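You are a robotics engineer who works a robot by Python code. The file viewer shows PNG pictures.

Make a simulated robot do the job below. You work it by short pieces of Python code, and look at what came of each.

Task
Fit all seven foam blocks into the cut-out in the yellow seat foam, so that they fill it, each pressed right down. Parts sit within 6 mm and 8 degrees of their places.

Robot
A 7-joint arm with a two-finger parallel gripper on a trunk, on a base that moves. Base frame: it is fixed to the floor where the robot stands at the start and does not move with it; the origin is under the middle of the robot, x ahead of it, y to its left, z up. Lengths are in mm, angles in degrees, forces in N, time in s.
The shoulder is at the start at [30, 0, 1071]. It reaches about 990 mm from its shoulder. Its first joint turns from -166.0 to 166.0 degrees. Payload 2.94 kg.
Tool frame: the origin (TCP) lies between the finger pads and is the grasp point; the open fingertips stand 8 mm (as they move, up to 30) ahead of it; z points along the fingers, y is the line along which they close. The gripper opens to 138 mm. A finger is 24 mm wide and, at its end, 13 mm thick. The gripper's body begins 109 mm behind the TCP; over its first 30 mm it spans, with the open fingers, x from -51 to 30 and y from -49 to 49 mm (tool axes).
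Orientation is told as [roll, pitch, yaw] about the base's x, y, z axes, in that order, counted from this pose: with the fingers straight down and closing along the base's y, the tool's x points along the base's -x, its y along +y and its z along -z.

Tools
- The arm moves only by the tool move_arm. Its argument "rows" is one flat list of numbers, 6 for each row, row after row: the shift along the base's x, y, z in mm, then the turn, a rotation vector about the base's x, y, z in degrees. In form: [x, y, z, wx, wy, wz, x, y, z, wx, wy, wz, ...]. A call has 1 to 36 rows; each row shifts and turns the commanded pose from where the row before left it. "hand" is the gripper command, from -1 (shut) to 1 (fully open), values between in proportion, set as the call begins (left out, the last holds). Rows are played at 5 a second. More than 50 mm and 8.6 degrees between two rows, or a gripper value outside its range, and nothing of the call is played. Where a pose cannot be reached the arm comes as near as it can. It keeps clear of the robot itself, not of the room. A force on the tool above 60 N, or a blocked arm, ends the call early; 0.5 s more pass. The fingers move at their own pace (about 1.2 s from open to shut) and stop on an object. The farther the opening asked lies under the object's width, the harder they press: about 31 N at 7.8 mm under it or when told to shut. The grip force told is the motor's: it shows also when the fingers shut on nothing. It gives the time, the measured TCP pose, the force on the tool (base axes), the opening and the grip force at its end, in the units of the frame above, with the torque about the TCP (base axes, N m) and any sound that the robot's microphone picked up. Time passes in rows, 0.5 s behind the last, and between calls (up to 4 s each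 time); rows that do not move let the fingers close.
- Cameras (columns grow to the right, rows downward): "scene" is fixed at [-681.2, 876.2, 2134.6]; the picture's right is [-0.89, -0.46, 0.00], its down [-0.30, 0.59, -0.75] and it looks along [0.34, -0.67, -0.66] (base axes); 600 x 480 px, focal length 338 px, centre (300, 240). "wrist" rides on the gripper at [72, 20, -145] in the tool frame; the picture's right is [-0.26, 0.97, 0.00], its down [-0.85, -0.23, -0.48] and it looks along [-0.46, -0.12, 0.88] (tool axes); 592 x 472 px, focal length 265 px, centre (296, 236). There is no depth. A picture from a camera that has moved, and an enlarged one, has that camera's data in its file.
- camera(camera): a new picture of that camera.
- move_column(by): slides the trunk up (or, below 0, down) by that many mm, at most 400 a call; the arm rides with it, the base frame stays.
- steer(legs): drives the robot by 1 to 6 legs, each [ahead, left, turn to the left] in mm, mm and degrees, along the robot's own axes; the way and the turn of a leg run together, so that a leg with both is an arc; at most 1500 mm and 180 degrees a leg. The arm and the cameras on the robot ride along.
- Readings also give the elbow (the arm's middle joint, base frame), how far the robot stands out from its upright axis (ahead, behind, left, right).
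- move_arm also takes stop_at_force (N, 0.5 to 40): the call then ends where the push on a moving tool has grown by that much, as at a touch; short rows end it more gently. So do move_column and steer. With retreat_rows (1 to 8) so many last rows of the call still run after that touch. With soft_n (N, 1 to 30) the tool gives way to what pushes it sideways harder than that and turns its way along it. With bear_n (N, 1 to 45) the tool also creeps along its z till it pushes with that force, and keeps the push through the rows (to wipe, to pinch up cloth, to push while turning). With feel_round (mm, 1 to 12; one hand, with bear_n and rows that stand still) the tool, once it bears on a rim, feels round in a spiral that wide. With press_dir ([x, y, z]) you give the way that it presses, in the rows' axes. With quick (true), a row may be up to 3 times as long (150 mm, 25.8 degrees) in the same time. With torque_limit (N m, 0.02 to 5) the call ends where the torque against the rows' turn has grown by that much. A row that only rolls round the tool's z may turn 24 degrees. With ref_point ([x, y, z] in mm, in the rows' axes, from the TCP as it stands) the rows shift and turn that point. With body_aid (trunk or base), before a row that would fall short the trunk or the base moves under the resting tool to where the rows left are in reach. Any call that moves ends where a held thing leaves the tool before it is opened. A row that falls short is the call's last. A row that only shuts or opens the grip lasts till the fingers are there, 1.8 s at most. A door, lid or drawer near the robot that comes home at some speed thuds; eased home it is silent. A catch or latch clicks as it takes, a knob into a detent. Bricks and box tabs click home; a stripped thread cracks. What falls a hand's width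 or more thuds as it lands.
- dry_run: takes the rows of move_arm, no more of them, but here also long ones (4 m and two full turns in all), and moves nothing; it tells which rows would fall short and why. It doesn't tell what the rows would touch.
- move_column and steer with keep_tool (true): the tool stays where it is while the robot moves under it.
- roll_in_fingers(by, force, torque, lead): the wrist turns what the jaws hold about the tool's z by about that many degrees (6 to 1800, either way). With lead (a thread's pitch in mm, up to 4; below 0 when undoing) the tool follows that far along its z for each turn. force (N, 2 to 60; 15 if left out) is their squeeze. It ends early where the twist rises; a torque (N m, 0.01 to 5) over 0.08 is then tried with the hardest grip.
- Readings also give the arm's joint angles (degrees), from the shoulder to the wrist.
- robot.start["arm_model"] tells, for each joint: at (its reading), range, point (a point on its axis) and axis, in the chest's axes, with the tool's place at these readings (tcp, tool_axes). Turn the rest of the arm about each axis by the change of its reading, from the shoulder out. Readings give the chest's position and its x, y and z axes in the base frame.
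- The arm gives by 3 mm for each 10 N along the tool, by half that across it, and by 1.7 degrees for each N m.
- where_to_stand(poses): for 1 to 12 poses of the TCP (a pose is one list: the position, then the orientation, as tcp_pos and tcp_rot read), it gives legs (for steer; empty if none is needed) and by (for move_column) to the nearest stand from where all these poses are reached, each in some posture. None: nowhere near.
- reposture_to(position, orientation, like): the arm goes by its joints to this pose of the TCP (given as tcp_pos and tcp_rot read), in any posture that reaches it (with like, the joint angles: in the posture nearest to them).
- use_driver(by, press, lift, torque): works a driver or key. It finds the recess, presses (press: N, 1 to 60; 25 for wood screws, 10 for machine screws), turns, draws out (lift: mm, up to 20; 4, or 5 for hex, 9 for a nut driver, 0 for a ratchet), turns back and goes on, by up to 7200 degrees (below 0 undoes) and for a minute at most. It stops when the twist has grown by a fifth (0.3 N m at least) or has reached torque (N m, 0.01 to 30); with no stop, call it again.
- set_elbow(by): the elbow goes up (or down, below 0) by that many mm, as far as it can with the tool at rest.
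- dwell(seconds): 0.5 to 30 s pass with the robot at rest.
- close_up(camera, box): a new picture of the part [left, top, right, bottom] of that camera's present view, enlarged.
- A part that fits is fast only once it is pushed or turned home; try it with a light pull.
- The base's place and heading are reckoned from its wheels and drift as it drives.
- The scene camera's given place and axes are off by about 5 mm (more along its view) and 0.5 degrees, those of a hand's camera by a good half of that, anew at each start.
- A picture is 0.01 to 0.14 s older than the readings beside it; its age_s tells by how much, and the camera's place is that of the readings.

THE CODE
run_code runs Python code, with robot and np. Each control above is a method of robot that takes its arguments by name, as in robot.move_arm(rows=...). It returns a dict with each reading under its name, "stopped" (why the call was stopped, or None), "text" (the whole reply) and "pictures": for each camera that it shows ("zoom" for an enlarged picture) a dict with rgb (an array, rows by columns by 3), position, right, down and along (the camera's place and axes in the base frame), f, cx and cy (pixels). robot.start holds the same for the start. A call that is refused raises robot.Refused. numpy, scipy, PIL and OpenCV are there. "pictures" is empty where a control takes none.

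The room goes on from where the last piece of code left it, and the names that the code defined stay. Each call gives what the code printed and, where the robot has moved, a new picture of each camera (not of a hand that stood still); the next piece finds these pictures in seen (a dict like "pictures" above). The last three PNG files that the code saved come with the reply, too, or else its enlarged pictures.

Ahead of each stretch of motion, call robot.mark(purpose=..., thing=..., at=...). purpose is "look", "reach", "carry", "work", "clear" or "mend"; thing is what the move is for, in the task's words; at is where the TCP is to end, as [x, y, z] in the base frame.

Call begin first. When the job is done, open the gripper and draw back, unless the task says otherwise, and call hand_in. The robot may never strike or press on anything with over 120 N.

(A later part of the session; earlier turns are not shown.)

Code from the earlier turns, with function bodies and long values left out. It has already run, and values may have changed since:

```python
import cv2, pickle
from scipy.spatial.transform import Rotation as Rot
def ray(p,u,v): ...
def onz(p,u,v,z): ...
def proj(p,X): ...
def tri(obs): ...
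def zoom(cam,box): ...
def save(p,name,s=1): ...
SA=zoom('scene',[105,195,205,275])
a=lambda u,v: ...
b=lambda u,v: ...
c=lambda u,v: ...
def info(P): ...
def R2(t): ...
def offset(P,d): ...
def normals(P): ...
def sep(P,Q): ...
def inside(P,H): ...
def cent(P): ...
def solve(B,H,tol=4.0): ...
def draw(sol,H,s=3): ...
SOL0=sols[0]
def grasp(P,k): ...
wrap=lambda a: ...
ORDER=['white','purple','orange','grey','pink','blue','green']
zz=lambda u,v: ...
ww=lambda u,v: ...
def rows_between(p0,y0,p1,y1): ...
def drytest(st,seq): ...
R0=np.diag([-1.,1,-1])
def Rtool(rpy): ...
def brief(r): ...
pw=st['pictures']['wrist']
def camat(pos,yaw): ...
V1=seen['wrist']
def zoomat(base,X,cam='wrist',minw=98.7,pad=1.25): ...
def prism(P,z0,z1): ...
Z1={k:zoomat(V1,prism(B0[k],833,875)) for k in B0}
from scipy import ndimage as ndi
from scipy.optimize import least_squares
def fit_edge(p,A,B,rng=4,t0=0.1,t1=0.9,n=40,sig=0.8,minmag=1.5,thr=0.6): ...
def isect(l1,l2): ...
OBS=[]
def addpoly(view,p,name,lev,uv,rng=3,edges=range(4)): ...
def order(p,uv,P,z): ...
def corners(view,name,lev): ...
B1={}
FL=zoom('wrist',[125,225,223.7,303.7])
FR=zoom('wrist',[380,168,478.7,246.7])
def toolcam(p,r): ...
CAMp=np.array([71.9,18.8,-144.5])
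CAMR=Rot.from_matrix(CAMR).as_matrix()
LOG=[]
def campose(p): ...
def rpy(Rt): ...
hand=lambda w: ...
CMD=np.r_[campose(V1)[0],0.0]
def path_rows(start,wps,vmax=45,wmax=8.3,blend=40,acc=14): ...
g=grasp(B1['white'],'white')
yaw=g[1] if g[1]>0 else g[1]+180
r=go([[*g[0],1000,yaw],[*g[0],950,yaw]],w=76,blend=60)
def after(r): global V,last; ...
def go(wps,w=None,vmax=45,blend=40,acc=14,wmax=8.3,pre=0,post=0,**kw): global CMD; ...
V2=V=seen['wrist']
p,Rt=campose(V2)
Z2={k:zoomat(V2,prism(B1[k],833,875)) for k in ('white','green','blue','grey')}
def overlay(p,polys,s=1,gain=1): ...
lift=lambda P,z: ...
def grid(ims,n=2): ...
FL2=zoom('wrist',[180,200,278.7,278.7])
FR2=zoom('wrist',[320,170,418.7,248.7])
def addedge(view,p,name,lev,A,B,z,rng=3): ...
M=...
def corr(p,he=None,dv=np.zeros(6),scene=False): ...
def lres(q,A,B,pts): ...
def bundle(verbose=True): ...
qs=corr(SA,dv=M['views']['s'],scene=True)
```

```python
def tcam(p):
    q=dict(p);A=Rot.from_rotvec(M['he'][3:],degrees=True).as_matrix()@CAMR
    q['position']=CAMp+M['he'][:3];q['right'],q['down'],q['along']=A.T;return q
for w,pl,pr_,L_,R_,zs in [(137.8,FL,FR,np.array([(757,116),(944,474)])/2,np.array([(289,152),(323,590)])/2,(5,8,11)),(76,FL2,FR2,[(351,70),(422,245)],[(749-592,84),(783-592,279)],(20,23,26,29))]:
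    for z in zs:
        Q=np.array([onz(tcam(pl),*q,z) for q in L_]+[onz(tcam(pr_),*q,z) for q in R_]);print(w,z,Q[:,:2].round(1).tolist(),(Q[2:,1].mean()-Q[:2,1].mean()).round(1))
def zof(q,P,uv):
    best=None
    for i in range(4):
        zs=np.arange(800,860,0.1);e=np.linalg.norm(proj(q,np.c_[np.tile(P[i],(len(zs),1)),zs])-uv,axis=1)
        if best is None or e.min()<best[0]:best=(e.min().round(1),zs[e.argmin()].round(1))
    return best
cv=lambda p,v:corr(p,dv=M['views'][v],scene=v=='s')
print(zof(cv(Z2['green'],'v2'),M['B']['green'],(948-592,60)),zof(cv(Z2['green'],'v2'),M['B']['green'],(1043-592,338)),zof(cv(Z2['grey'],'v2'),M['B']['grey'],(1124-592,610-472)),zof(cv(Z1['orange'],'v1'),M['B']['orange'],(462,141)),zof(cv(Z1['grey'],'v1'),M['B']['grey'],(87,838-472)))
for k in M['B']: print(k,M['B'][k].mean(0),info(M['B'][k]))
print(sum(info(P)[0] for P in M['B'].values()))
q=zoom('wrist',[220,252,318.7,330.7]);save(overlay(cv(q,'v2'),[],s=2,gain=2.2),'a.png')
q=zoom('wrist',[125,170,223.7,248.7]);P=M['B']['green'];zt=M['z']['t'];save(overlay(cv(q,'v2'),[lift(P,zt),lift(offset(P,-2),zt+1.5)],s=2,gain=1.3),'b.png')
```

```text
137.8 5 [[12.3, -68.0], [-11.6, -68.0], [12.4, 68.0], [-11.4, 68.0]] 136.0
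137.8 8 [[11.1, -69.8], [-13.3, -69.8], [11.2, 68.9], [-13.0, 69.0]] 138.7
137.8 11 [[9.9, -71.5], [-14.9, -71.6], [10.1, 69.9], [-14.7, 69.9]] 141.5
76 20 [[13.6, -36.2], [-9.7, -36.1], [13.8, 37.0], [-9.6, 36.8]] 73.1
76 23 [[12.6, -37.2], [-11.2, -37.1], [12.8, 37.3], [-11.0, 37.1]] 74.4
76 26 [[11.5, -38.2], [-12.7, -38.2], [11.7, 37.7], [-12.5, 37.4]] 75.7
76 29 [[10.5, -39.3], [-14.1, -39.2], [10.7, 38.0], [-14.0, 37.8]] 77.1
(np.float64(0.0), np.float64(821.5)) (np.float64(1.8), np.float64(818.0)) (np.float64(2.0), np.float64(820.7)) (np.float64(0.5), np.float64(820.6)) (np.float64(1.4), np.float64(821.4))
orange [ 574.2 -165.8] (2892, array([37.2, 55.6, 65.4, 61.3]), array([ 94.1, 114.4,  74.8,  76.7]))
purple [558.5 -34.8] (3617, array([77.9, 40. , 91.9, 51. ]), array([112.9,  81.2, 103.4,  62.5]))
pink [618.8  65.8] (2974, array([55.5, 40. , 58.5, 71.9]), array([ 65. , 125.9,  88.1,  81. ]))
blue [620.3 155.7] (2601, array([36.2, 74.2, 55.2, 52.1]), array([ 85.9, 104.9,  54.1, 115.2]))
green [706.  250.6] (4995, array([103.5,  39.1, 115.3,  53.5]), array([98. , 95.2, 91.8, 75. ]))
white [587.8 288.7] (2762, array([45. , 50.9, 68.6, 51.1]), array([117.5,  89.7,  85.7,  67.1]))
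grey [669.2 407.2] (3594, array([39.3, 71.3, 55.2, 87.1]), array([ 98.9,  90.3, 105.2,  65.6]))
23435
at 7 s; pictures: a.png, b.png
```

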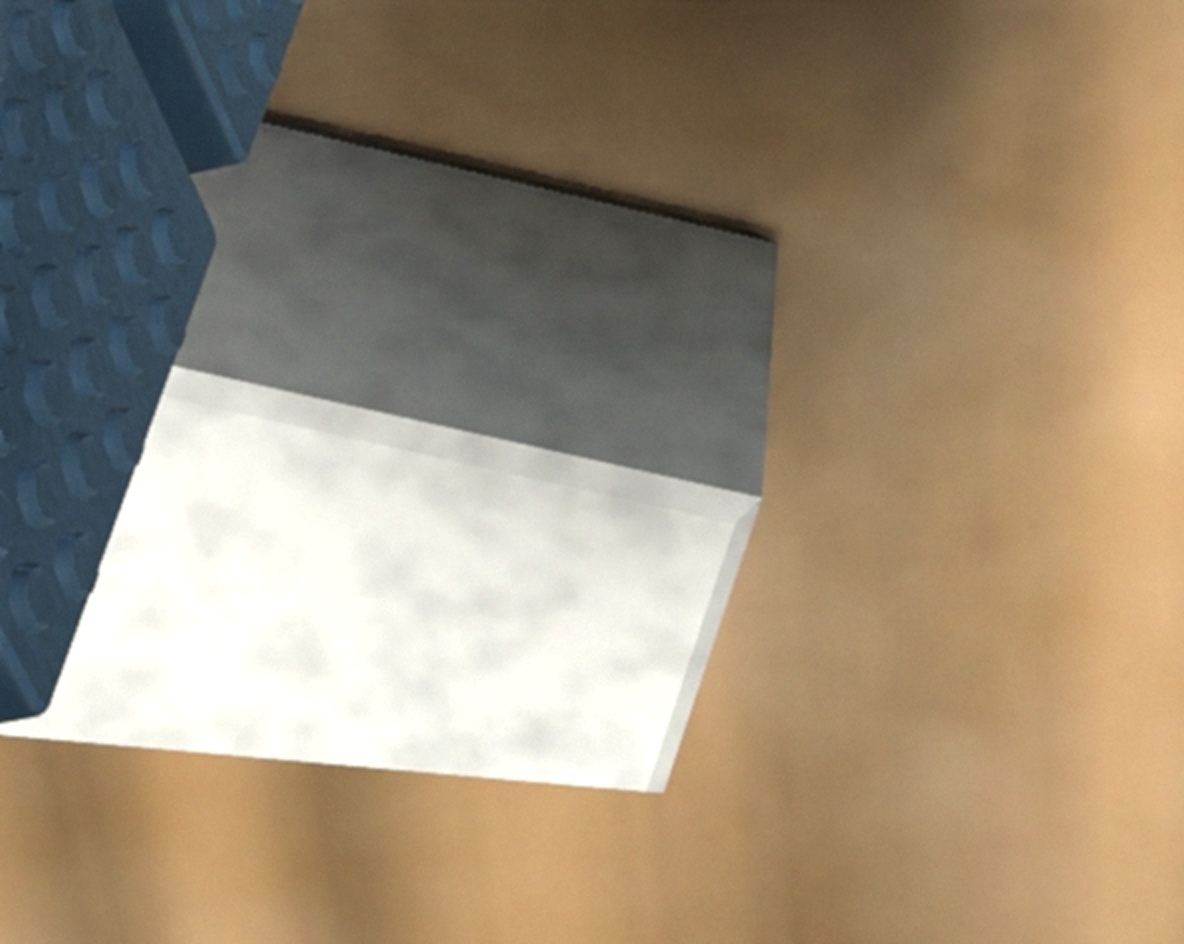

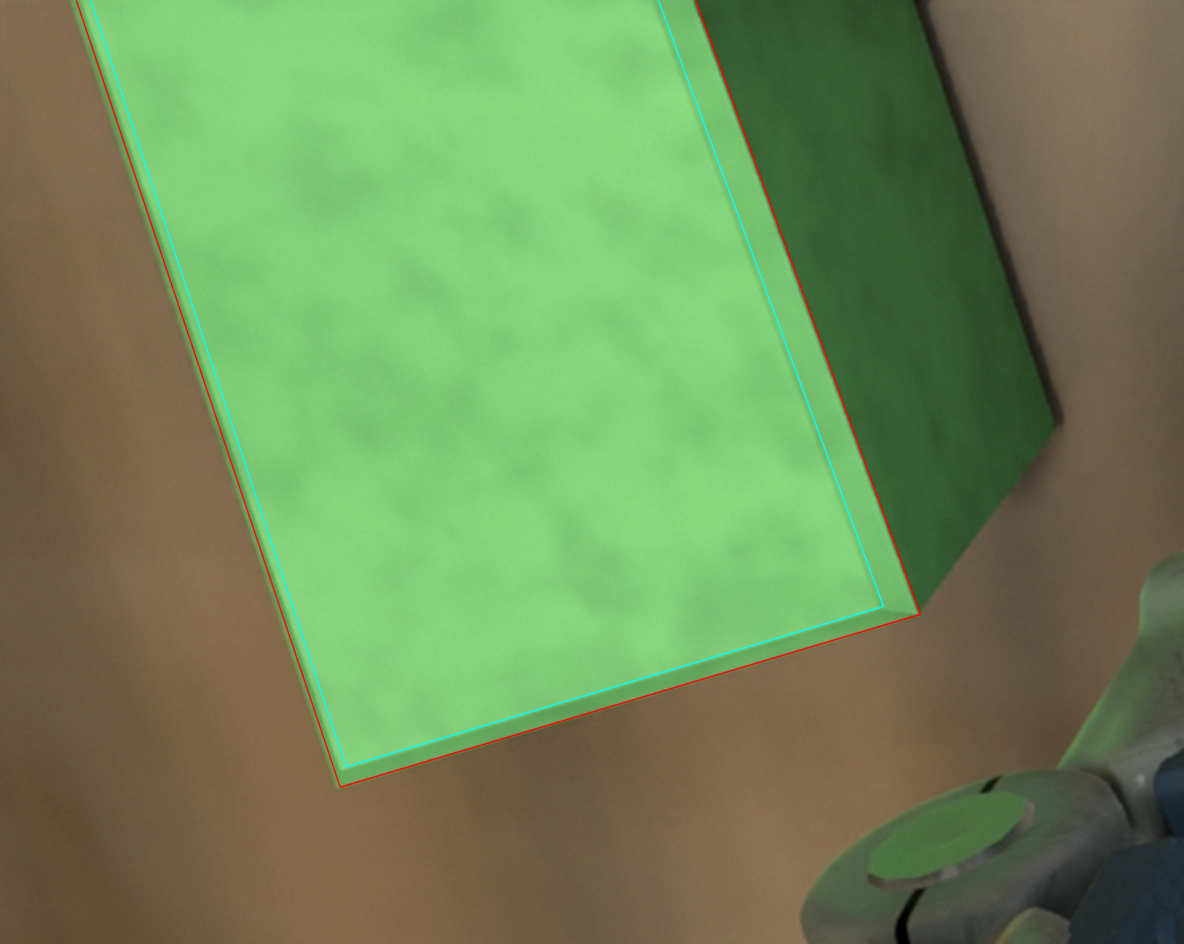

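```python
from scipy.optimize import minimize
qs=cv(SA,'s');uv=proj(qs,lift(M['H'],M['z']['r']))
print(addpoly('s',SA,'hole','r',uv,rng=1.0,edges=[1,2]))
bundle()
def fitrigid(P,Q):
    a_,b_=P-P.mean(0),Q-Q.mean(0);th=np.arctan2((a_[:,0]*b_[:,1]-a_[:,1]*b_[:,0]).sum(),(a_*b_).sum());return th
def place(k,x): P=M['B'][k];return (P-P.mean(0))@R2(np.radians(x[2])).T+x[:2]
def pose_of(k,Q): return np.r_[Q.mean(0),np.degrees(fitrigid(M['B'][k],Q))]
WALL=[('white',1,0),('white',2,1),('purple',0,1),('purple',1,2),('orange',3,2),('grey',0,0),('pink',2,0),('blue',0,2),('green',3,2),('green',0,3),('green',1,0)]
PAIR=[('white',3,'purple',3),('white',0,'grey',1),('purple',2,'grey',1),('purple',2,'orange',2),('orange',1,'grey',2),('orange',0,'blue',3),('grey',3,'blue',3),('grey',3,'pink',3),('pink',0,'blue',2),('pink',1,'green',2),('blue',1,'green',2)]
def egap(P,i,Q,j):
    n=normals(P)[i];t=np.array([-n[1],n[0]]);p0,p1=P[i],P[(i+1)%4];q0,q1=Q[(j+1)%4],Q[j]
    lo,hi=max(p0@t,q0@t),min(p1@t,q1@t)
    return np.array([((q0+(q1-q0)*(s-q0@t)/((q1-q0)@t))-p0)@n for s in(lo,hi)])
def gaps(L,H):
    G={};n=normals(H)
    for k,i,w in WALL:
        if k in L: G[(k,'wall%d'%w)]=np.array([(H[w]-L[k][j%4])@n[w] for j in(i,i+1)])
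    for k,i,l,j in PAIR:
        if k in L and l in L: G[(k,l)]=egap(L[k],i,L[l],j)
    return G
def layout(fixed,init,H):
    ks=[k for k in init if k not in fixed]
    x0=np.concatenate([pose_of(k,init[k]) for k in ks])
    mk=lambda x:{**fixed,**{k:place(k,x0[3*i:3*i+3]+x[3*i:3*i+3]) for i,k in enumerate(ks)}}
    s=least_squares(lambda x:np.exp(-0.7*np.clip(np.concatenate([v for kk,v in gaps(mk(x),H).items() if kk[0] in ks or kk[1] in ks]),-20,20)),np.zeros(len(x0)))
    return mk(s.x)
LAY=layout({},SOL0,M['H'])
for k,v in gaps(LAY,M['H']).items(): print(k,v)
save(draw(LAY,M['H']),'a.png')
for k in ORDER: print(k,grasp(M['B'][k],k)[:3],grasp(LAY[k],k)[:2])
```

```text
[40, 39]
rms px 0.19 bad []
z {'t': (861.4, 3.2), 'r': (919.4, 3.4), 'f': (889.7, 3.5)}
he [-0.76, 1.47, 0.11, 0.14, 0.14, -0.09] [0.77, 0.71, 2.89, 0.08, 0.09, 0.23]
s [1.86, 2.45, 1.2, 0.37, 0.03, -0.23]
v0 [-1.01, -0.49, 0.5, -0.01, -0.04, -0.15]
v1 [0.03, 0.01, -0.13, -0.04, -0.05, 0.02]
v2 [-0.03, -0.01, 0.01, -0.1, 0.02, -0.01]
H [[779.9, 92.7], [727.8, -92.0], [872.9, -121.4], [882.0, 73.3]] (24206, array([192. , 148.1, 194.9, 104. ]), array([95. , 85.7, 81.3, 98.1]))
('white', 'wall0') [0.6 0.5]
('white', 'wall1') [0.6 0.5]
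('purple', 'wall1') [0.7 0.5]
('purple', 'wall2') [0.6 0.6]
('orange', 'wall2') [0.5 0.5]
('grey', 'wall0') [0.7 0.7]
('pink', 'wall0') [0.7 0.6]
('blue', 'wall2') [1.  0.8]
('green', 'wall2') [0.3 0.2]
('green', 'wall3') [0.6 0.5]
('green', 'wall0') [0.4 0.3]
('white', 'purple') [0.5 0.5]
('white', 'grey') [1.2 1.1]
('purple', 'grey') [1.2 1.1]
('purple', 'orange') [0.8 0.6]
('orange', 'grey') [0.6 0.5]
('orange', 'blue') [1.3 1.5]
('grey', 'blue') [1.4 1.5]
('grey', 'pink') [0.6 0.7]
('pink', 'blue') [0.6 0.7]
('pink', 'green') [1.3 1.2]
('blue', 'green') [0.7 0.5]
white (array([587.6, 288.6]), np.float64(95.11693789725811), np.float64(48.553753913072974)) (array([762.8, -73.7]), np.float64(-13.854123879969173))
purple (array([559.9, -34.3]), np.float64(5.857680189081397), np.float64(42.8021143026072)) (array([830.8, -90.4]), np.float64(166.1370519090122))
orange (array([ 574.8, -165.6]), np.float64(57.7542609076101), np.float64(56.526662242724555)) (array([851.1, -44. ]), np.float64(-11.419734761828455))
grey (array([670.3, 406. ]), np.float64(158.32531274467246), np.float64(45.84821318310891)) (array([788.6, -31. ]), np.float64(168.58248246867137))
pink (array([619. ,  66.4]), np.float64(170.63599768984392), np.float64(53.13178751904557)) (array([788.5,  19.4]), np.float64(-12.32624676957718))
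blue (array([622.1, 155.6]), np.float64(150.53745294061775), np.float64(41.96466354360891)) (array([845.2,   7.7]), np.float64(-12.497416930163874))
green (array([705.7, 253.4]), np.float64(85.65420964547825), np.float64(46.04394229628073)) (array([830.3,  59.2]), np.float64(-14.263688102367333))
at 7 s; pictures: a.png
```

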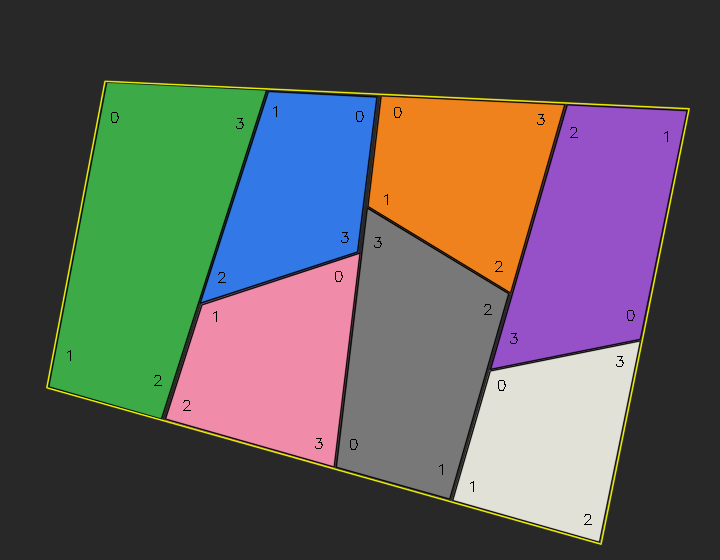

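```python
ORDER=['white','purple','orange','grey','green','blue','pink']
def ahead(w): return 30-100*(0.998-np.sqrt(1-(-0.061+w/200)**2))
fl=lambda v:[float(x) for x in v]
def grip(w):
    r=robot.move_arm(rows=[0.]*6,hand=hand(w));after(r);return r
k='white';g=grasp(M['B'][k],k);zg=M['z']['t']+1.3-11.5+ahead(g[2]);print(zg)
robot.mark(purpose='reach',thing='white foam block',at=fl([*g[0],zg]))
r=go([[*g[0],920,g[1]],[*g[0],zg,g[1]]])
V3=V;Z3=zoomat(V,prism(M['B'][k],845,863));Z3g=zoomat(V,prism(M['B']['green'],845,863))
save(grid([overlay(corr(Z3),[lift(M['B'][k],M['z']['t'])]),overlay(corr(Z3g),[lift(M['B']['green'],M['z']['t'])])]),'a.png')
```

```text
879.763692757447
t 8.9 pos [588.6, 288.2, 879.4] rot [0.2, 0.2, 94.9] F [0.4, -0.8, 0.1] T [0.03, -0.01, -0.02] w 76.0 g 0.0 stop None
   j [-28.6, 18.6, 7.9, 122.4, -4.1, 39.4, -55.5] chest [237.9, 59.7, 1070.5] base [239.1, 61.6, -0.1]
    ["joints allow a turn about the tool's z of: [290.0, -170.0]"]
   cmd [587.6 288.6 879.8  95.1] cam-tcp [586.8 289.3 879.8] [0.15, 0.25, 94.7]
at 9 s; pictures: scene, wrist, a.png
```

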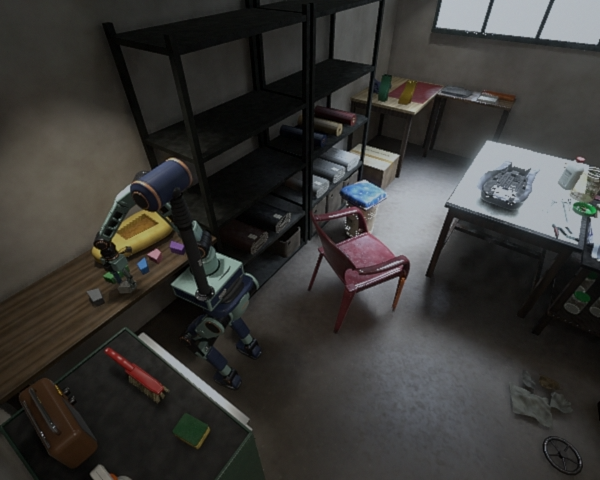

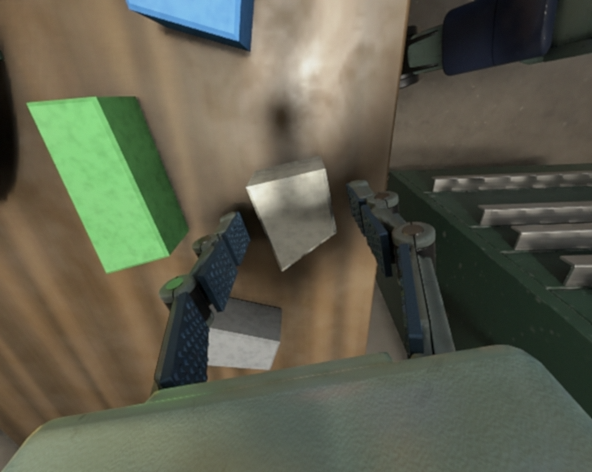

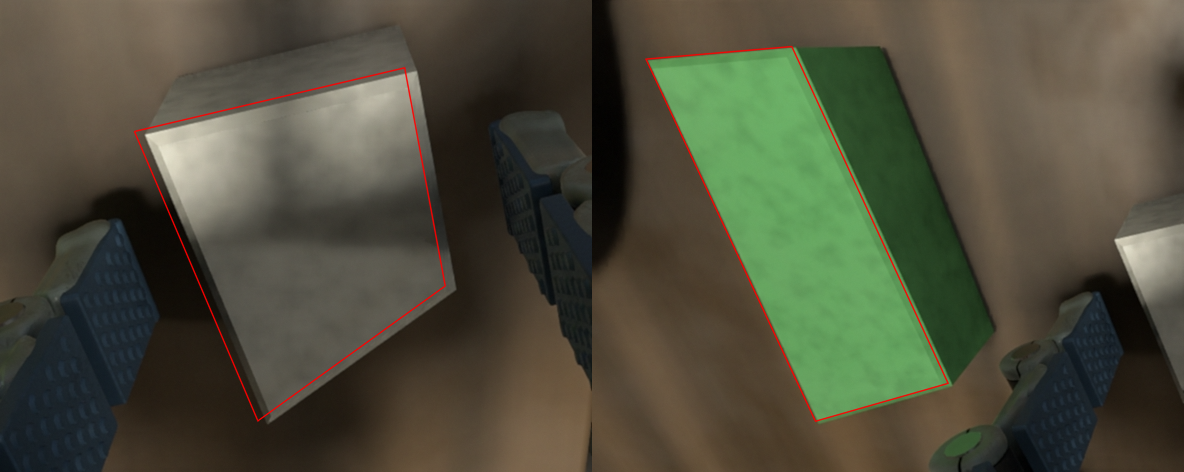

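```python
def gradimg(p,s=1.0):
    im=p['rgb'].astype(np.float32)
    return ndi.gaussian_filter(im,(s,s,0),order=(0,1,0)),ndi.gaussian_filter(im,(s,s,0),order=(1,0,0))
def coarse(q,segs,rng=4.0,step=0.2,rots=(0,),cen=None,cap=6):
    gx,gy=gradimg(q);Hh,Ww=gx.shape[:2];best=(-1,None);t=np.linspace(.08,.92,30)
    ds=np.arange(-rng,rng+1e-6,step);D=np.array([[x,y,0] for x in ds for y in ds])
    for th in rots:
        sc=np.zeros(len(D))
        for A,B in segs:
            A=np.array(A,float);B=np.array(B,float)
            if th: A[:2]=R2(np.radians(th))@(A[:2]-cen)+cen;B[:2]=R2(np.radians(th))@(B[:2]-cen)+cen
            e=proj(q,B)-proj(q,A);e/=np.linalg.norm(e)
            uv=proj(q,(A+t[:,None]*(B-A))[None]+D[:,None]).astype(int)
            ok=(uv[...,0]>=0)&(uv[...,1]>=0)&(uv[...,0]<Ww)&(uv[...,1]<Hh);u=uv[...,0].clip(0,Ww-1);v=uv[...,1].clip(0,Hh-1)
            m=np.linalg.norm(gx[v,u]*e[1]-gy[v,u]*e[0],axis=-1)-np.linalg.norm(gx[v,u]*e[0]+gy[v,u]*e[1],axis=-1)
            sc+=(np.log1p(m.clip(0,None))*ok).sum(1)
        if sc.max()>best[0]:best=(sc.max(),D[sc.argmax()],th)
    return best[1],best[2]
segs_of=lambda X,e=range(4):[(X[i],X[(i+1)%4]) for i in e]
blocksegs=lambda P,z:segs_of(lift(P,z))+segs_of(lift(offset(P,-2.3),z+1.3))
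PRI={}
def prior_now():
    c,tp,tr,cp,cr=LOG[-1]
    Rc=Rtool(cr);d1=Rot.from_matrix(Rtool(tr)@Rc.T).as_rotvec(degrees=True)
    return np.r_[(c[:3]+tp+cp)/3-cp,d1/2]
def obs_block(view,p,k):
    q=corr(p);P=M['B'][k];z=M['z']['t'];d,_=coarse(q,blocksegs(P,z))
    print(k,d,addpoly(view,p,k,'t',proj(q,lift(P,z)+d),rng=2.5));PRI[view]=prior_now()
def bundle(verbose=True):
    vs=sorted({o[0] for o in OBS});ns=list(M['B']);zs=list(M['z'])
    x0=np.r_[np.concatenate([M['B'][k].ravel() for k in ns]),M['H'].ravel(),[M['z'][k] for k in zs],M['he'],np.concatenate([M['views'].get(v,np.zeros(6)) for v in vs])]
    def un(x):
        i=8*len(ns);B={k:x[8*j:8*j+8].reshape(4,2) for j,k in enumerate(ns)};H=x[i:i+8].reshape(4,2);i+=8
        z=dict(zip(zs,x[i:i+len(zs)]));i+=len(zs);he=x[i:i+6];i+=6
        return dict(B=B,H=H,z=z,he=he,views={v:x[i+6*j:i+6*j+6] for j,v in enumerate(vs)})
    def f(x):
        m=un(x+x0);res=[];cache={}
        for v,p,name,i,lev,pts in OBS:
            if v not in cache: cache[v]=corr(p,m['he'],m['views'][v],v=='s')
            q=dict(cache[v],f=p['f'],cx=p['cx'],cy=p['cy'])
            P=m['H'] if name=='hole' else m['B'][name];z=m['z'][lev]
            res.append(lres(q,[*P[i],z],[*P[(i+1)%4],z],pts)/0.4)
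        res.append(m['he']/[2,2,1,.3,.3,.3])
        for v in vs: res.append((m['views'][v]-PRI.get(v,0))/({'s':[10,10,10,.7,.7,.7],'v0':[8,8,1,.1,.1,.5]}.get(v,[.6,.6,.6,.1,.1,.1])))
        return np.concatenate(res)
    s=least_squares(f,x0*0,max_nfev=8);s=least_squares(f,s.x,loss='soft_l1',f_scale=1.5,max_nfev=20);M.update(un(s.x+x0))
    sd=un(np.sqrt(np.diag(np.linalg.pinv(s.jac.T@s.jac))))
    if verbose:
        rr=s.fun[:2*len(OBS)].reshape(-1,2)*0.4
        print('rms px',rr.std().round(2),'bad',[(o[0],o[2],o[3],o[4],float(np.abs(q).max().round(1))) for o,q in zip(OBS,rr) if np.abs(q).max()>1.2])
        print('z',{k:(round(float(v),1),round(float(sd['z'][k]),1)) for k,v in M['z'].items()});print('he',M['he'].round(2).tolist(),sd['he'].round(2).tolist())
        for v in vs: print(v,M['views'][v].round(2).tolist())
        print('H',M['H'].round(1).tolist(),info(M['H']))
obs_block('v3',Z3,'white');obs_block('v3',Z3g,'green');bundle()
print(grasp(M['B']['white'],'white'))
```

```text
white [-2.2  1.   0. ] [40, 40, 25, 40]
green [-0.8  0.2  0. ] [40, 40, 40, None]
rms px 0.19 bad []
z {'t': (862.7, 1.4), 'r': (920.2, 1.9), 'f': (890.6, 2.1)}
he [0.1, 1.22, -0.01, 0.13, 0.05, -0.08] [0.78, 0.71, 1.0, 0.09, 0.09, 0.23]
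s [4.55, -0.12, -0.74, 0.37, 0.04, -0.21]
v0 [-0.43, 0.04, 0.34, -0.01, -0.03, -0.14]
v1 [0.04, 0.05, -0.13, -0.07, -0.03, 0.04]
v2 [-0.66, -0.02, 0.48, -0.18, 0.0, 0.03]
v3 [1.42, -0.64, -0.64, 0.08, 0.07, 0.05]
H [[779.3, 92.5], [727.2, -92.0], [872.3, -121.4], [881.4, 73.2]] (24174, array([191.7, 148.1, 194.8, 103.9]), array([95. , 85.7, 81.2, 98.1]))
(array([587.2, 287.8]), np.float64(95.13698788878034), np.float64(48.4037781987188), (np.float64(-27.3), np.float64(17.5), np.float64(0.0)))
at 9 s; pictures: none, as the robot has not moved
```

```python
k='white'
robot.mark(purpose='reach',thing='white foam block',at=fl(CMD[:3]))
r=grip(41.5)
GZ={k:CMD[2]-0.5-M['z']['t']}
ZH=zoomat(V,prism(M['B'][k],830,863));save(ZH,'a.png')
if 44<r['width']<51 and r['grip_force']>8:
    LAY=layout({},LAY,M['H']);h=grasp(LAY[k],k);tg=h[0]+[4.5,3]
    robot.mark(purpose='carry',thing='white foam block',at=fl([*h[0],950]))
    r=go([[*CMD[:2],1020,CMD[3]],[*tg,1020,h[1]],[*tg,990,h[1]]],blend=70)
```

```text
t 10.0 pos [588.6, 288.2, 879.4] rot [0.2, 0.2, 94.9] F [0.5, 0.2, -0.5] T [-0.01, -0.01, 0.01] w 48.9 g 24.4 stop None
   j [-28.6, 18.6, 7.9, 122.4, -4.1, 39.4, -55.5] chest [238.0, 59.8, 1070.5] base [239.1, 61.6, -0.1]
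    ['mean force: [-0.06, -0.06, -0.2]', "joints allow a turn about the tool's z of: [290.0, -170.0]"]
   cmd [587.6 288.6 879.8  95.1] cam-tcp [586.9 289.2 879.8] [0.13, 0.25, 94.69]
t 11.8 pos [631.3, 204.8, 1019.8] rot [-0.1, -0.1, 68.8] F [-0.3, -0.7, -0.2] T [-0.02, 0.05, 0.0] w 39.9 g 0.1 stop stopped in row 8: the held thing left the tool; the commanded pose is now the measured one
   j [-19.6, 4.9, 2.0, 113.4, -0.1, 61.6, -47.4] chest [239.0, 61.3, 1071.1] base [239.1, 61.6, -0.1]
    ["joints allow a turn about the tool's z of: [220.0, -120.0]", 'stopped in row 8: the held thing left the tool; the commanded pose is now the measured one']
   cmd [766.8 -70.8 990.  -13.8] cam-tcp [ 631.1  202.7 1019.9] [-0.05, -0.16, 68.81]
at 12 s; pictures: scene, wrist, a.png
```

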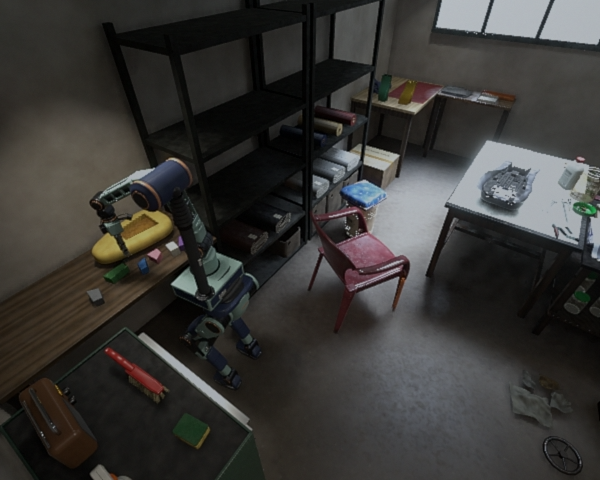

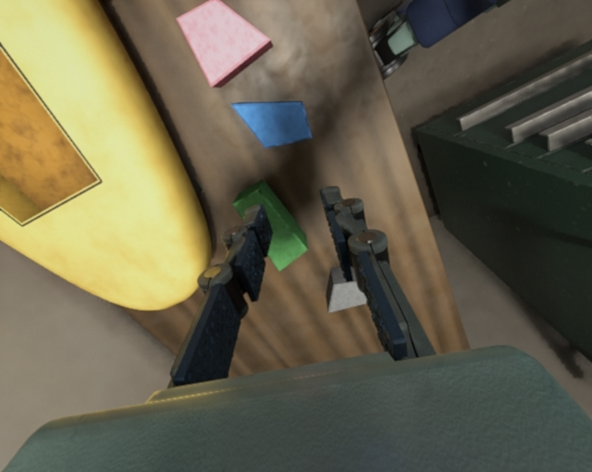

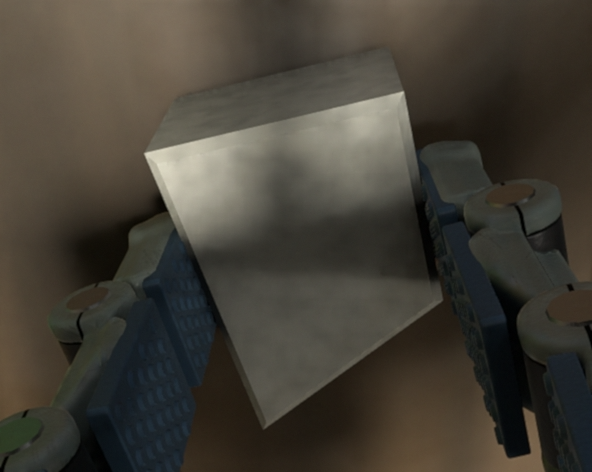

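```python
q1=zoom('scene',[115,205,215,285]);q2=zoom('scene',[75,240,175,320])
polys=[lift(M['B'][k],M['z']['t']) for k in M['B']]
save(overlay(cv(q1,'s'),polys,s=2,gain=1.3),'a.png');save(overlay(cv(q2,'s'),polys,s=2,gain=1.3),'b.png')
gam=lambda p,g=0.6:255*(p['rgb']/255.)**g
q3=zoom('wrist',[200,160,400,320])
save(np.hstack([cv2.resize(gam(ZH),None,fx=1.5,fy=1.5),cv2.resize(gam(q3),None,fx=1.5,fy=1.5)]),'c.png')
print(r['text'])
```

```text
t: 11.8
tcp_pos: [631.3, 204.8, 1019.8]
tcp_rot: [-0.1, -0.1, 68.8]
ft_force: [-0.3, -0.7, -0.2]
wrist_torque: [-0.02, 0.05, 0.0]
width: 39.9
grip_force: 0.1
joint angles: [-19.6, 4.9, 2.0, 113.4, -0.1, 61.6, -47.4]
elbow: [328.9, 85.9, 1429.8]
joints allow a turn about the tool's z of: [220.0, -120.0]
trunk travel left (down, up): [-291.0, 162.0]
robot x, y, heading: [239.1, 61.6, -0.1]
stands out: [448.0, 283.0, 283.0, 283.0]
chest position: [239.0, 61.3, 1071.1]
chest axes: [[1.0, -0.0008, -0.0001], [0.0008, 1.0, 0.0001], [0.0001, -0.0001, 1.0]]
stopped in row 8: the held thing left the tool; the commanded pose is now the measured one
at 12 s; pictures: a.png, b.png, c.png
```

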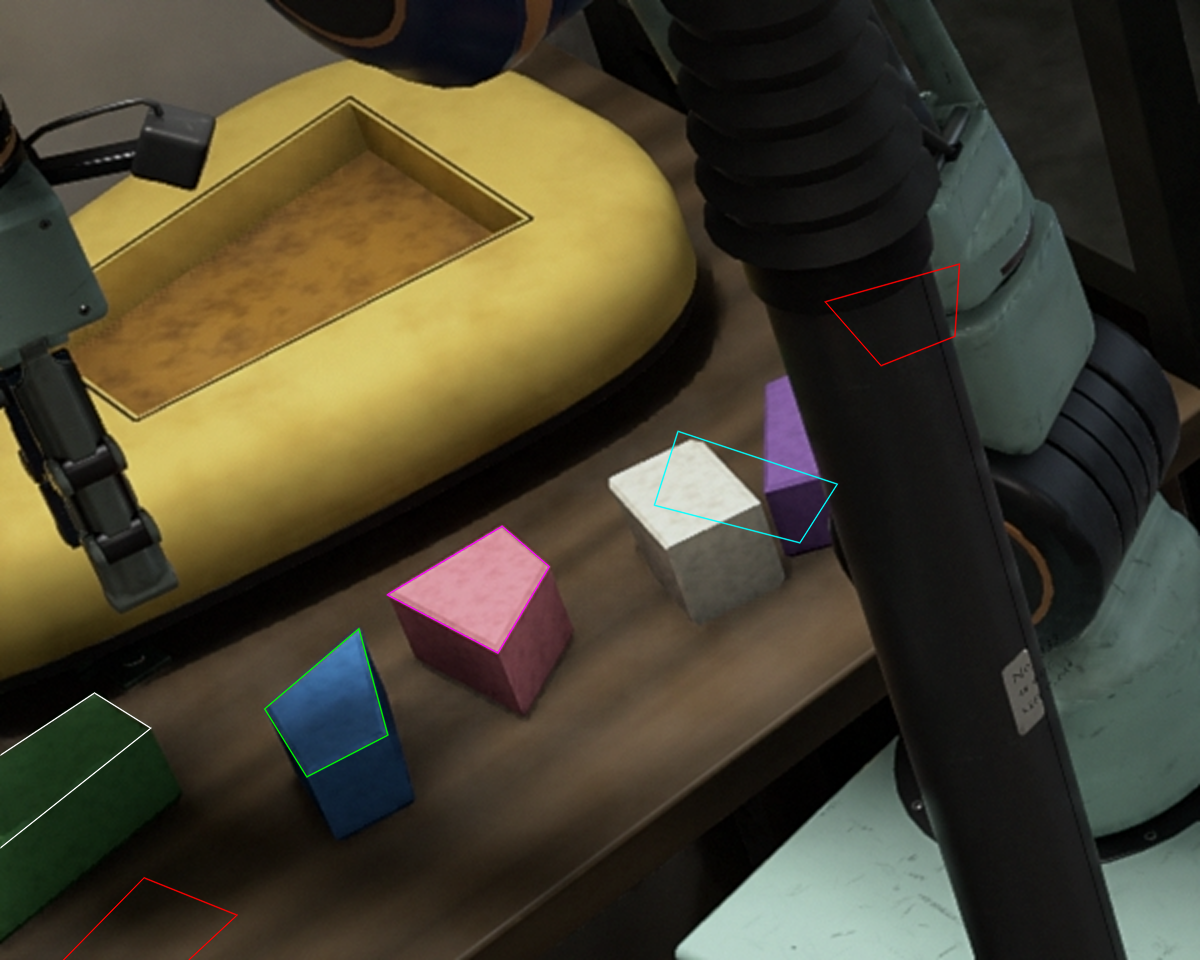

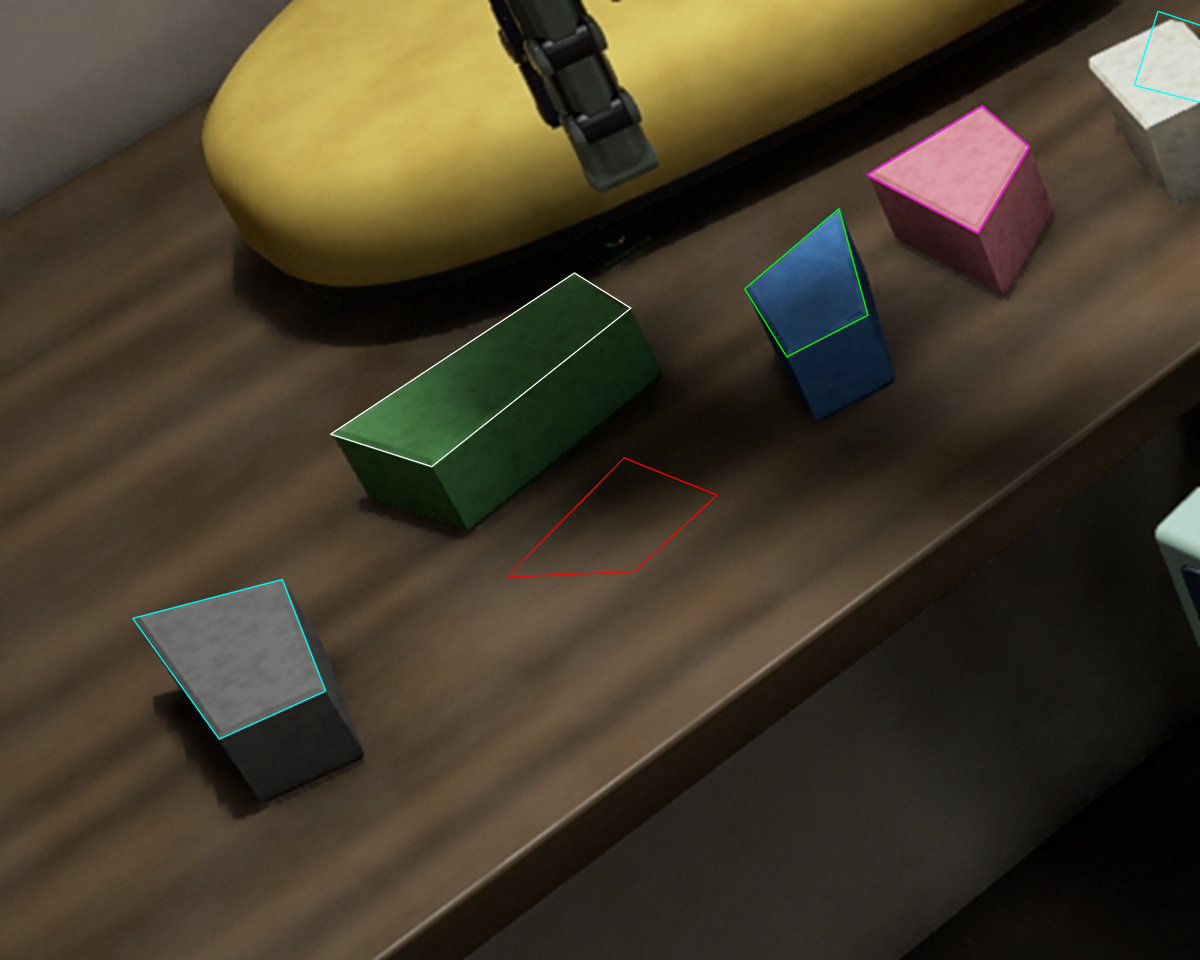

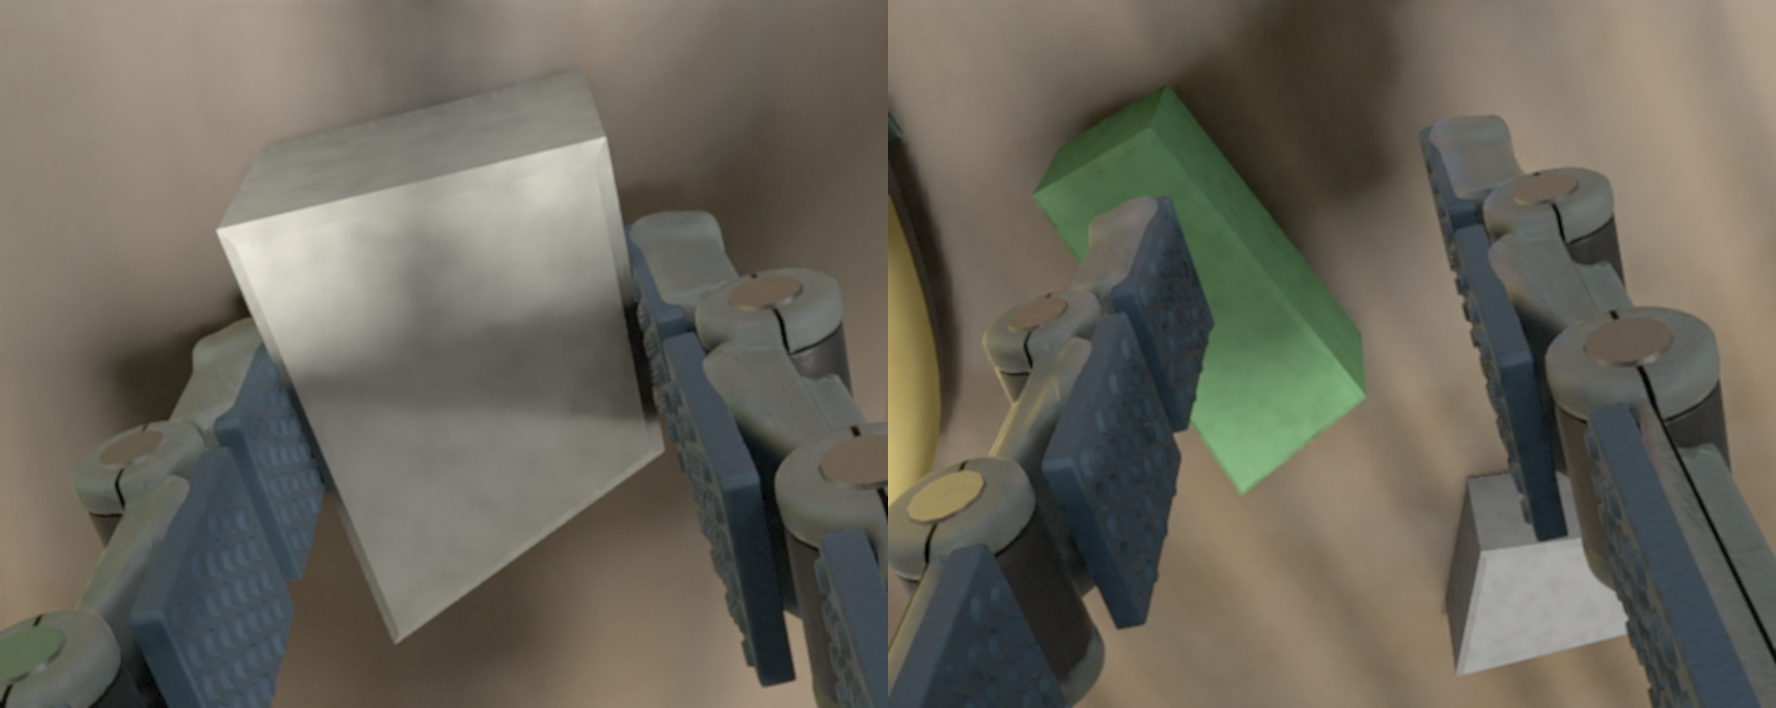

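```python
def edges_from(p,uv,rng=3):
    L=[fit_edge(p,uv[i],uv[(i+1)%4],rng,minmag=0.7) for i in range(4)];return L
P=M['B']['white'];zt=M['z']['t']
def pose6(q,X,edges,x0=np.zeros(6),pts=()):
    c=X.mean(0)
    T=lambda x:(X-c)@Rot.from_rotvec(x[3:],degrees=True).as_matrix().T+c+x[:3]
    def f(x):
        Y=T(x);return np.concatenate([lres(q,Y[i],Y[j],pp) for i,j,pp in edges]+[(proj(q,Y[i])-uv)*0.3 for i,uv in pts])
    s=least_squares(f,x0);return s.x,np.abs(s.fun).max(),T(s.x)
X=prism(P,zt,zt-40)
for p,uv in ((Z3,[(145,134),(417,71),(457,290),(268,424)]),(ZH,[(145,154),(404,92),(443,300),(264,430)])):
    q=cv(p,'v3');uv=order(q,uv,P,zt);L=edges_from(p,uv)
    x,e,Y=pose6(q,X,[(i,(i+1)%4,L[i][0]) for i in range(4)]);print(x,e,[l[1] for l in L])
    pos,Rt=campose(p);print(((Y[:4]-pos-M['views']['v3'][:3])@Rt).round(1).tolist())
qq=cv(q1,'s')
for z in (865,869,873):
    Q=np.array([onz(qq,u/2,v/2,z) for u,v in [(609,482),(694,438),(760,503),(668,548)]]);print(z,Q[:,:2].round(1).tolist(),info(Q))
print([onz(qq,u/2,v/2,821.5) for u,v in [(697,622),(786,578)]])
print([onz(qq,u/2,v/2,zt) for u,v in [(766,382),(765,490),(820,478)]])
q4=zoom('scene',[160,236,185,256]);save(gam(q4,0.7),'a.png',1.5)
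```

```text
[-0.  -0.   0.1 -0.   0.2  0. ] 0.12732865601453816 [40, 40, 40, 40]
[[-16.5, 24.7, 16.3], [28.3, 26.1, 16.5], [29.7, -24.6, 16.5], [-38.6, -21.2, 16.3]]
[ 1.1  0.3 -0.1  0.1  0.3  0.2] 0.419559383517925 [27, 40, 33, 40]
[[-16.8, 23.6, 16.4], [28.1, 24.9, 16.6], [29.3, -25.9, 16.8], [-39.0, -22.3, 16.4]]
865 [[615.1, -9.8], [601.5, -50.7], [543.1, -30.5], [559.5, 11.4]] (-2671, array([43.1, 61.8, 45. , 59.5]), array([92.5, 89.3, 87.7, 90.5]))
869 [[611.0, -7.0], [597.5, -47.7], [539.2, -27.6], [555.6, 14.2]] (-2654, array([43. , 61.6, 44.9, 59.3]), array([92.5, 89.3, 87.7, 90.5]))
873 [[607.0, -4.2], [593.4, -44.8], [535.4, -24.7], [551.7, 16.9]] (-2637, array([42.8, 61.4, 44.7, 59.1]), array([92.5, 89.3, 87.7, 90.5]))
[array([555. ,  13.2, 821.5]), array([538.6, -27.7, 821.5])]
[array([601.2, -98.1, 862.7]), array([549.3, -39.9, 862.7]), array([532.3, -57.7, 862.7])]
at 12 s; pictures: a.png
```

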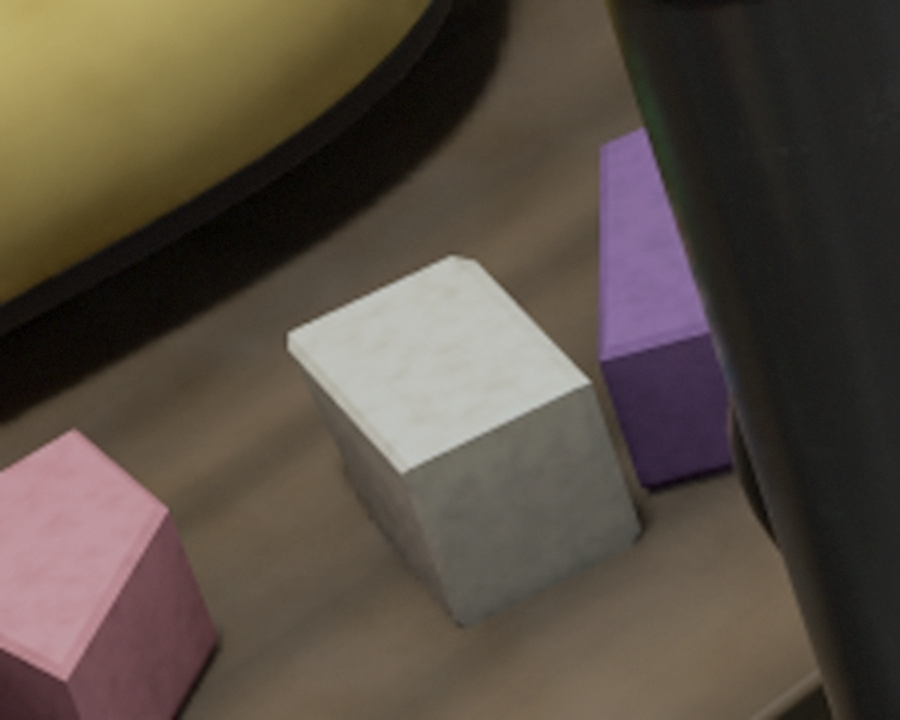

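```python
P=M['B']['white'];X=prism(P,zt,zt-40);X=X-X.mean(0)
qq=cv(q4,'s')
e01=np.r_[P[1]-P[0],0];e01/=np.linalg.norm(e01)
def lying(x):
    n=np.array([np.cos(np.radians(x[2])),np.sin(np.radians(x[2])),0]);l=np.array([-n[1],n[0],0])
    A=np.array([l,np.cross(n,l),n]).T@np.array([e01,np.cross([0,0,1],e01),[0,0,1]])
    Y=X@A.T;return Y+[x[0],x[1],821.5-Y[:,2].min()]
pts=[(2,(403,473)),(3,(288,343)),(1,(455,625)),(6,(592,383)),(5,(641,537))]
s=least_squares(lambda x:np.concatenate([proj(qq,lying(x)[i])*1.5-uv for i,uv in pts]),[575,-15,70]);print(s.x,s.fun);WX=s.x;WY=lying(WX);print(WY)
save(overlay(qq,[WY[:4],WY[4:]],s=1.5,gain=1.4),'a.png')
q=cv(V1,'v1');print('seat edge',[onz(q,u,v,860)[:2] for u,v in [(200,197),(220,185),(250,181),(290,181),(330,182),(380,189)]])
def pose_rows(p0,Ra,wps,vmax=40,wmax=8.0,blend=30,acc=12):
    ps=[np.array(p0,float)]+[np.array(w[0],float) for w in wps];Rs=[Rot.from_matrix(Ra)]+[Rot.from_matrix(w[1]) for w in wps]
    from scipy.spatial.transform import Slerp
    ang=np.r_[0,np.cumsum([np.degrees((Rs[i+1]*Rs[i].inv()).magnitude())+1e-6 for i in range(len(wps))])]
    d=np.array(path_rows([*ps[0],0],[[*p,a_] for p,a_ in zip(ps[1:],ang[1:])],vmax=vmax,wmax=wmax,blend=blend,acc=acc)).reshape(-1,6)
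    RR=Slerp(ang,Rot.concatenate(Rs))(np.clip(np.r_[0,np.cumsum(d[:,5])],0,ang[-1]))
    for i in range(len(d)): d[i,3:]=(RR[i+1]*RR[i].inv()).as_rotvec(degrees=True)
    return fl(d.ravel())
def wgrip(WX):
    Y=lying(WX);n=np.array([np.cos(np.radians(WX[2])),np.sin(np.radians(WX[2])),0]);l=np.array([-n[1],n[0],0])
    e3=(Y[3]+Y[7])/2;w=(Y[2]-e3)@l;c=e3+l*w/2
    Rg=Rtool([0,50,WX[2]]);return c+n*3+Rg[:,2]*(18-ahead(w)),Rg,w
pg,Rg,w=wgrip(WX);print(pg,Rg[:,2].round(2).tolist(),w)
Rn=Rtool([0,0,CMD[3]]);print(CMD)
rows1=pose_rows(CMD[:3],Rn,[(pg-Rg[:,2]*90+[0,0,15],Rg),(pg-Rg[:,2]*55,Rg)])
Rf=Rtool([0,-40,80])
rows2=pose_rows(pg-Rg[:,2]*55,Rg,[(pg,Rg),(pg+[0,0,70],Rg),([580,270,925],Rf),([580,270,855],Rf)],vmax=100,wmax=20,acc=100,blend=1)
print(len(rows1)//6,len(rows2)//6,robot.dry_run(rows=rows1+rows2)['text'])
```

```text
[570.9 -14.3  68.8] [ 10.4  -5.9  -2.1 -10.2  15.7   3.  -14.4   3.4  -9.7  10. ]
[[593.5  -1.6 821.5]
 [551.6  14.6 821.5]
 [551.9  14.5 872.2]
 [615.4 -10.1 866.7]
 [579.  -38.9 821.5]
 [537.2 -22.7 821.5]
 [537.5 -22.8 872.2]
 [601.  -47.4 866.7]]
seat edge [array([ 685.5, -140.2]), array([674.3, -96.8]), array([681.2, -43.7]), array([699.2,  23.4]), array([719. ,  90.1]), array([754.3, 172.6])]
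[579.8  -7.8 871.9] [-0.28, -0.71, -0.64] 68.11195468364153
[ 631.1  202.7 1019.9   68.8]
11 8 every row is in reach
at 12 s; pictures: scene, wrist, a.png
```

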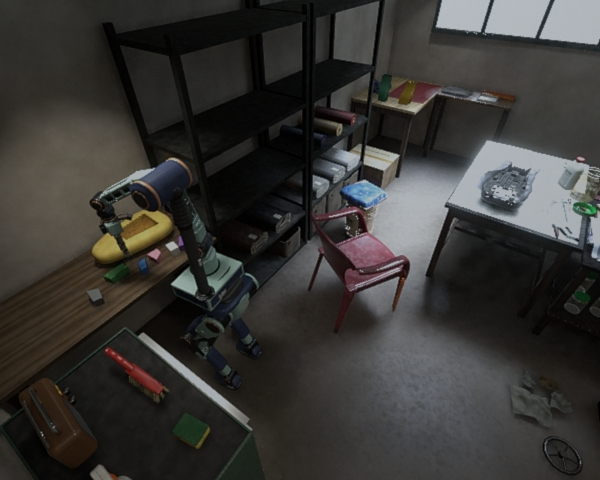

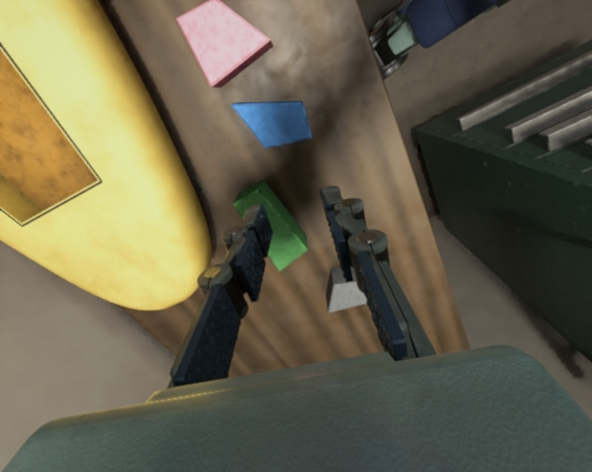

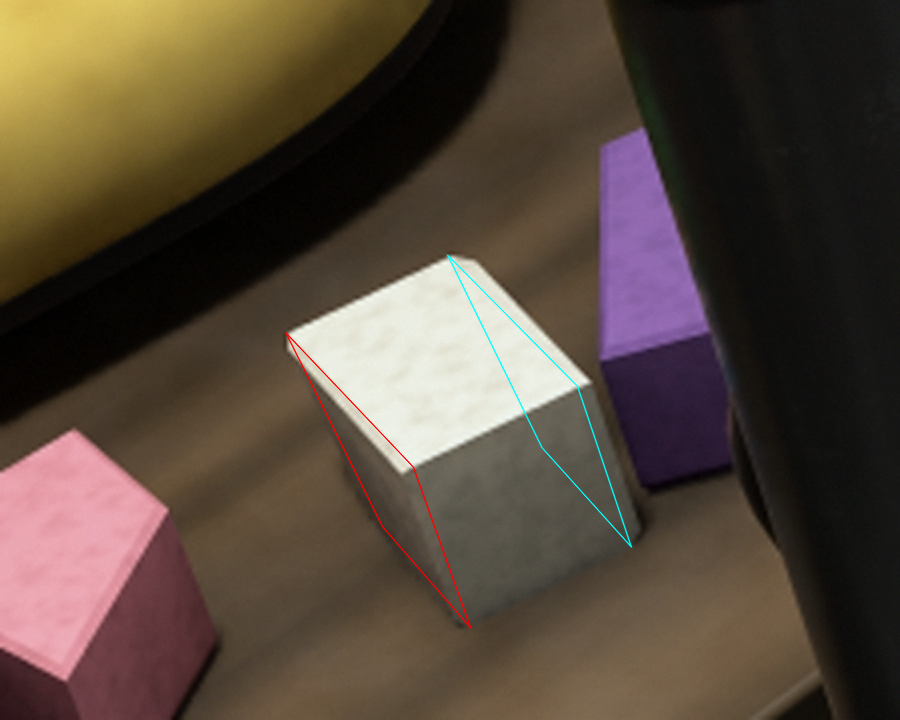

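```python
def go6(wps,w=None,**kw):
    global CMD,RC
    kk={k:kw.pop(k) for k in list(kw) if k in('vmax','wmax','blend','acc')}
    rows=pose_rows(CMD[:3],RC,wps,**kk)
    if w is not None: kw['hand']=hand(w)
    r=robot.move_arm(rows=rows,**kw);RC=wps[-1][1];y=rpy(RC)[2];CMD=np.r_[wps[-1][0],y];after(r)
    if r['stopped']:
        p,RC=campose(V);CMD=np.r_[(p+r['tcp_pos'])/2,rpy(RC)[2]]
    return r
CMD=np.array([631.2,203.7,1019.85,68.8]);RC=Rtool([-0.08,-0.12,68.8])
pre=pg-Rg[:,2]*55
robot.mark(purpose='mend',thing='white foam block',at=fl(pg))
r=go6([(pg-Rg[:,2]*90+[0,0,15],Rg),(pre,Rg)],w=90)
Z4=zoomat(V,WY);save(overlay(corr(Z4),[WY[:4],WY[4:]],s=2,gain=1.0),'a.png')
```

```text
t 14.4 pos [596.4, 31.8, 908.6] rot [0.4, 50.2, 69.2] F [0.2, -0.5, -0.4] T [0.01, 0.01, 0.01] w 89.2 g 0.0 stop None
   j [-25.4, 31.9, -3.6, 115.7, -33.9, 74.1, -25.3] chest [239.0, 61.4, 1071.1] base [239.1, 61.6, -0.1]
    ["joints allow a turn about the tool's z of: [290.0, -160.0]"]
   cmd [595.   31.5 907.3  68.8] cam-tcp [595.1  32.5 906.8] [0.12, 50.2, 68.93]
at 14 s; pictures: scene, wrist, a.png
```

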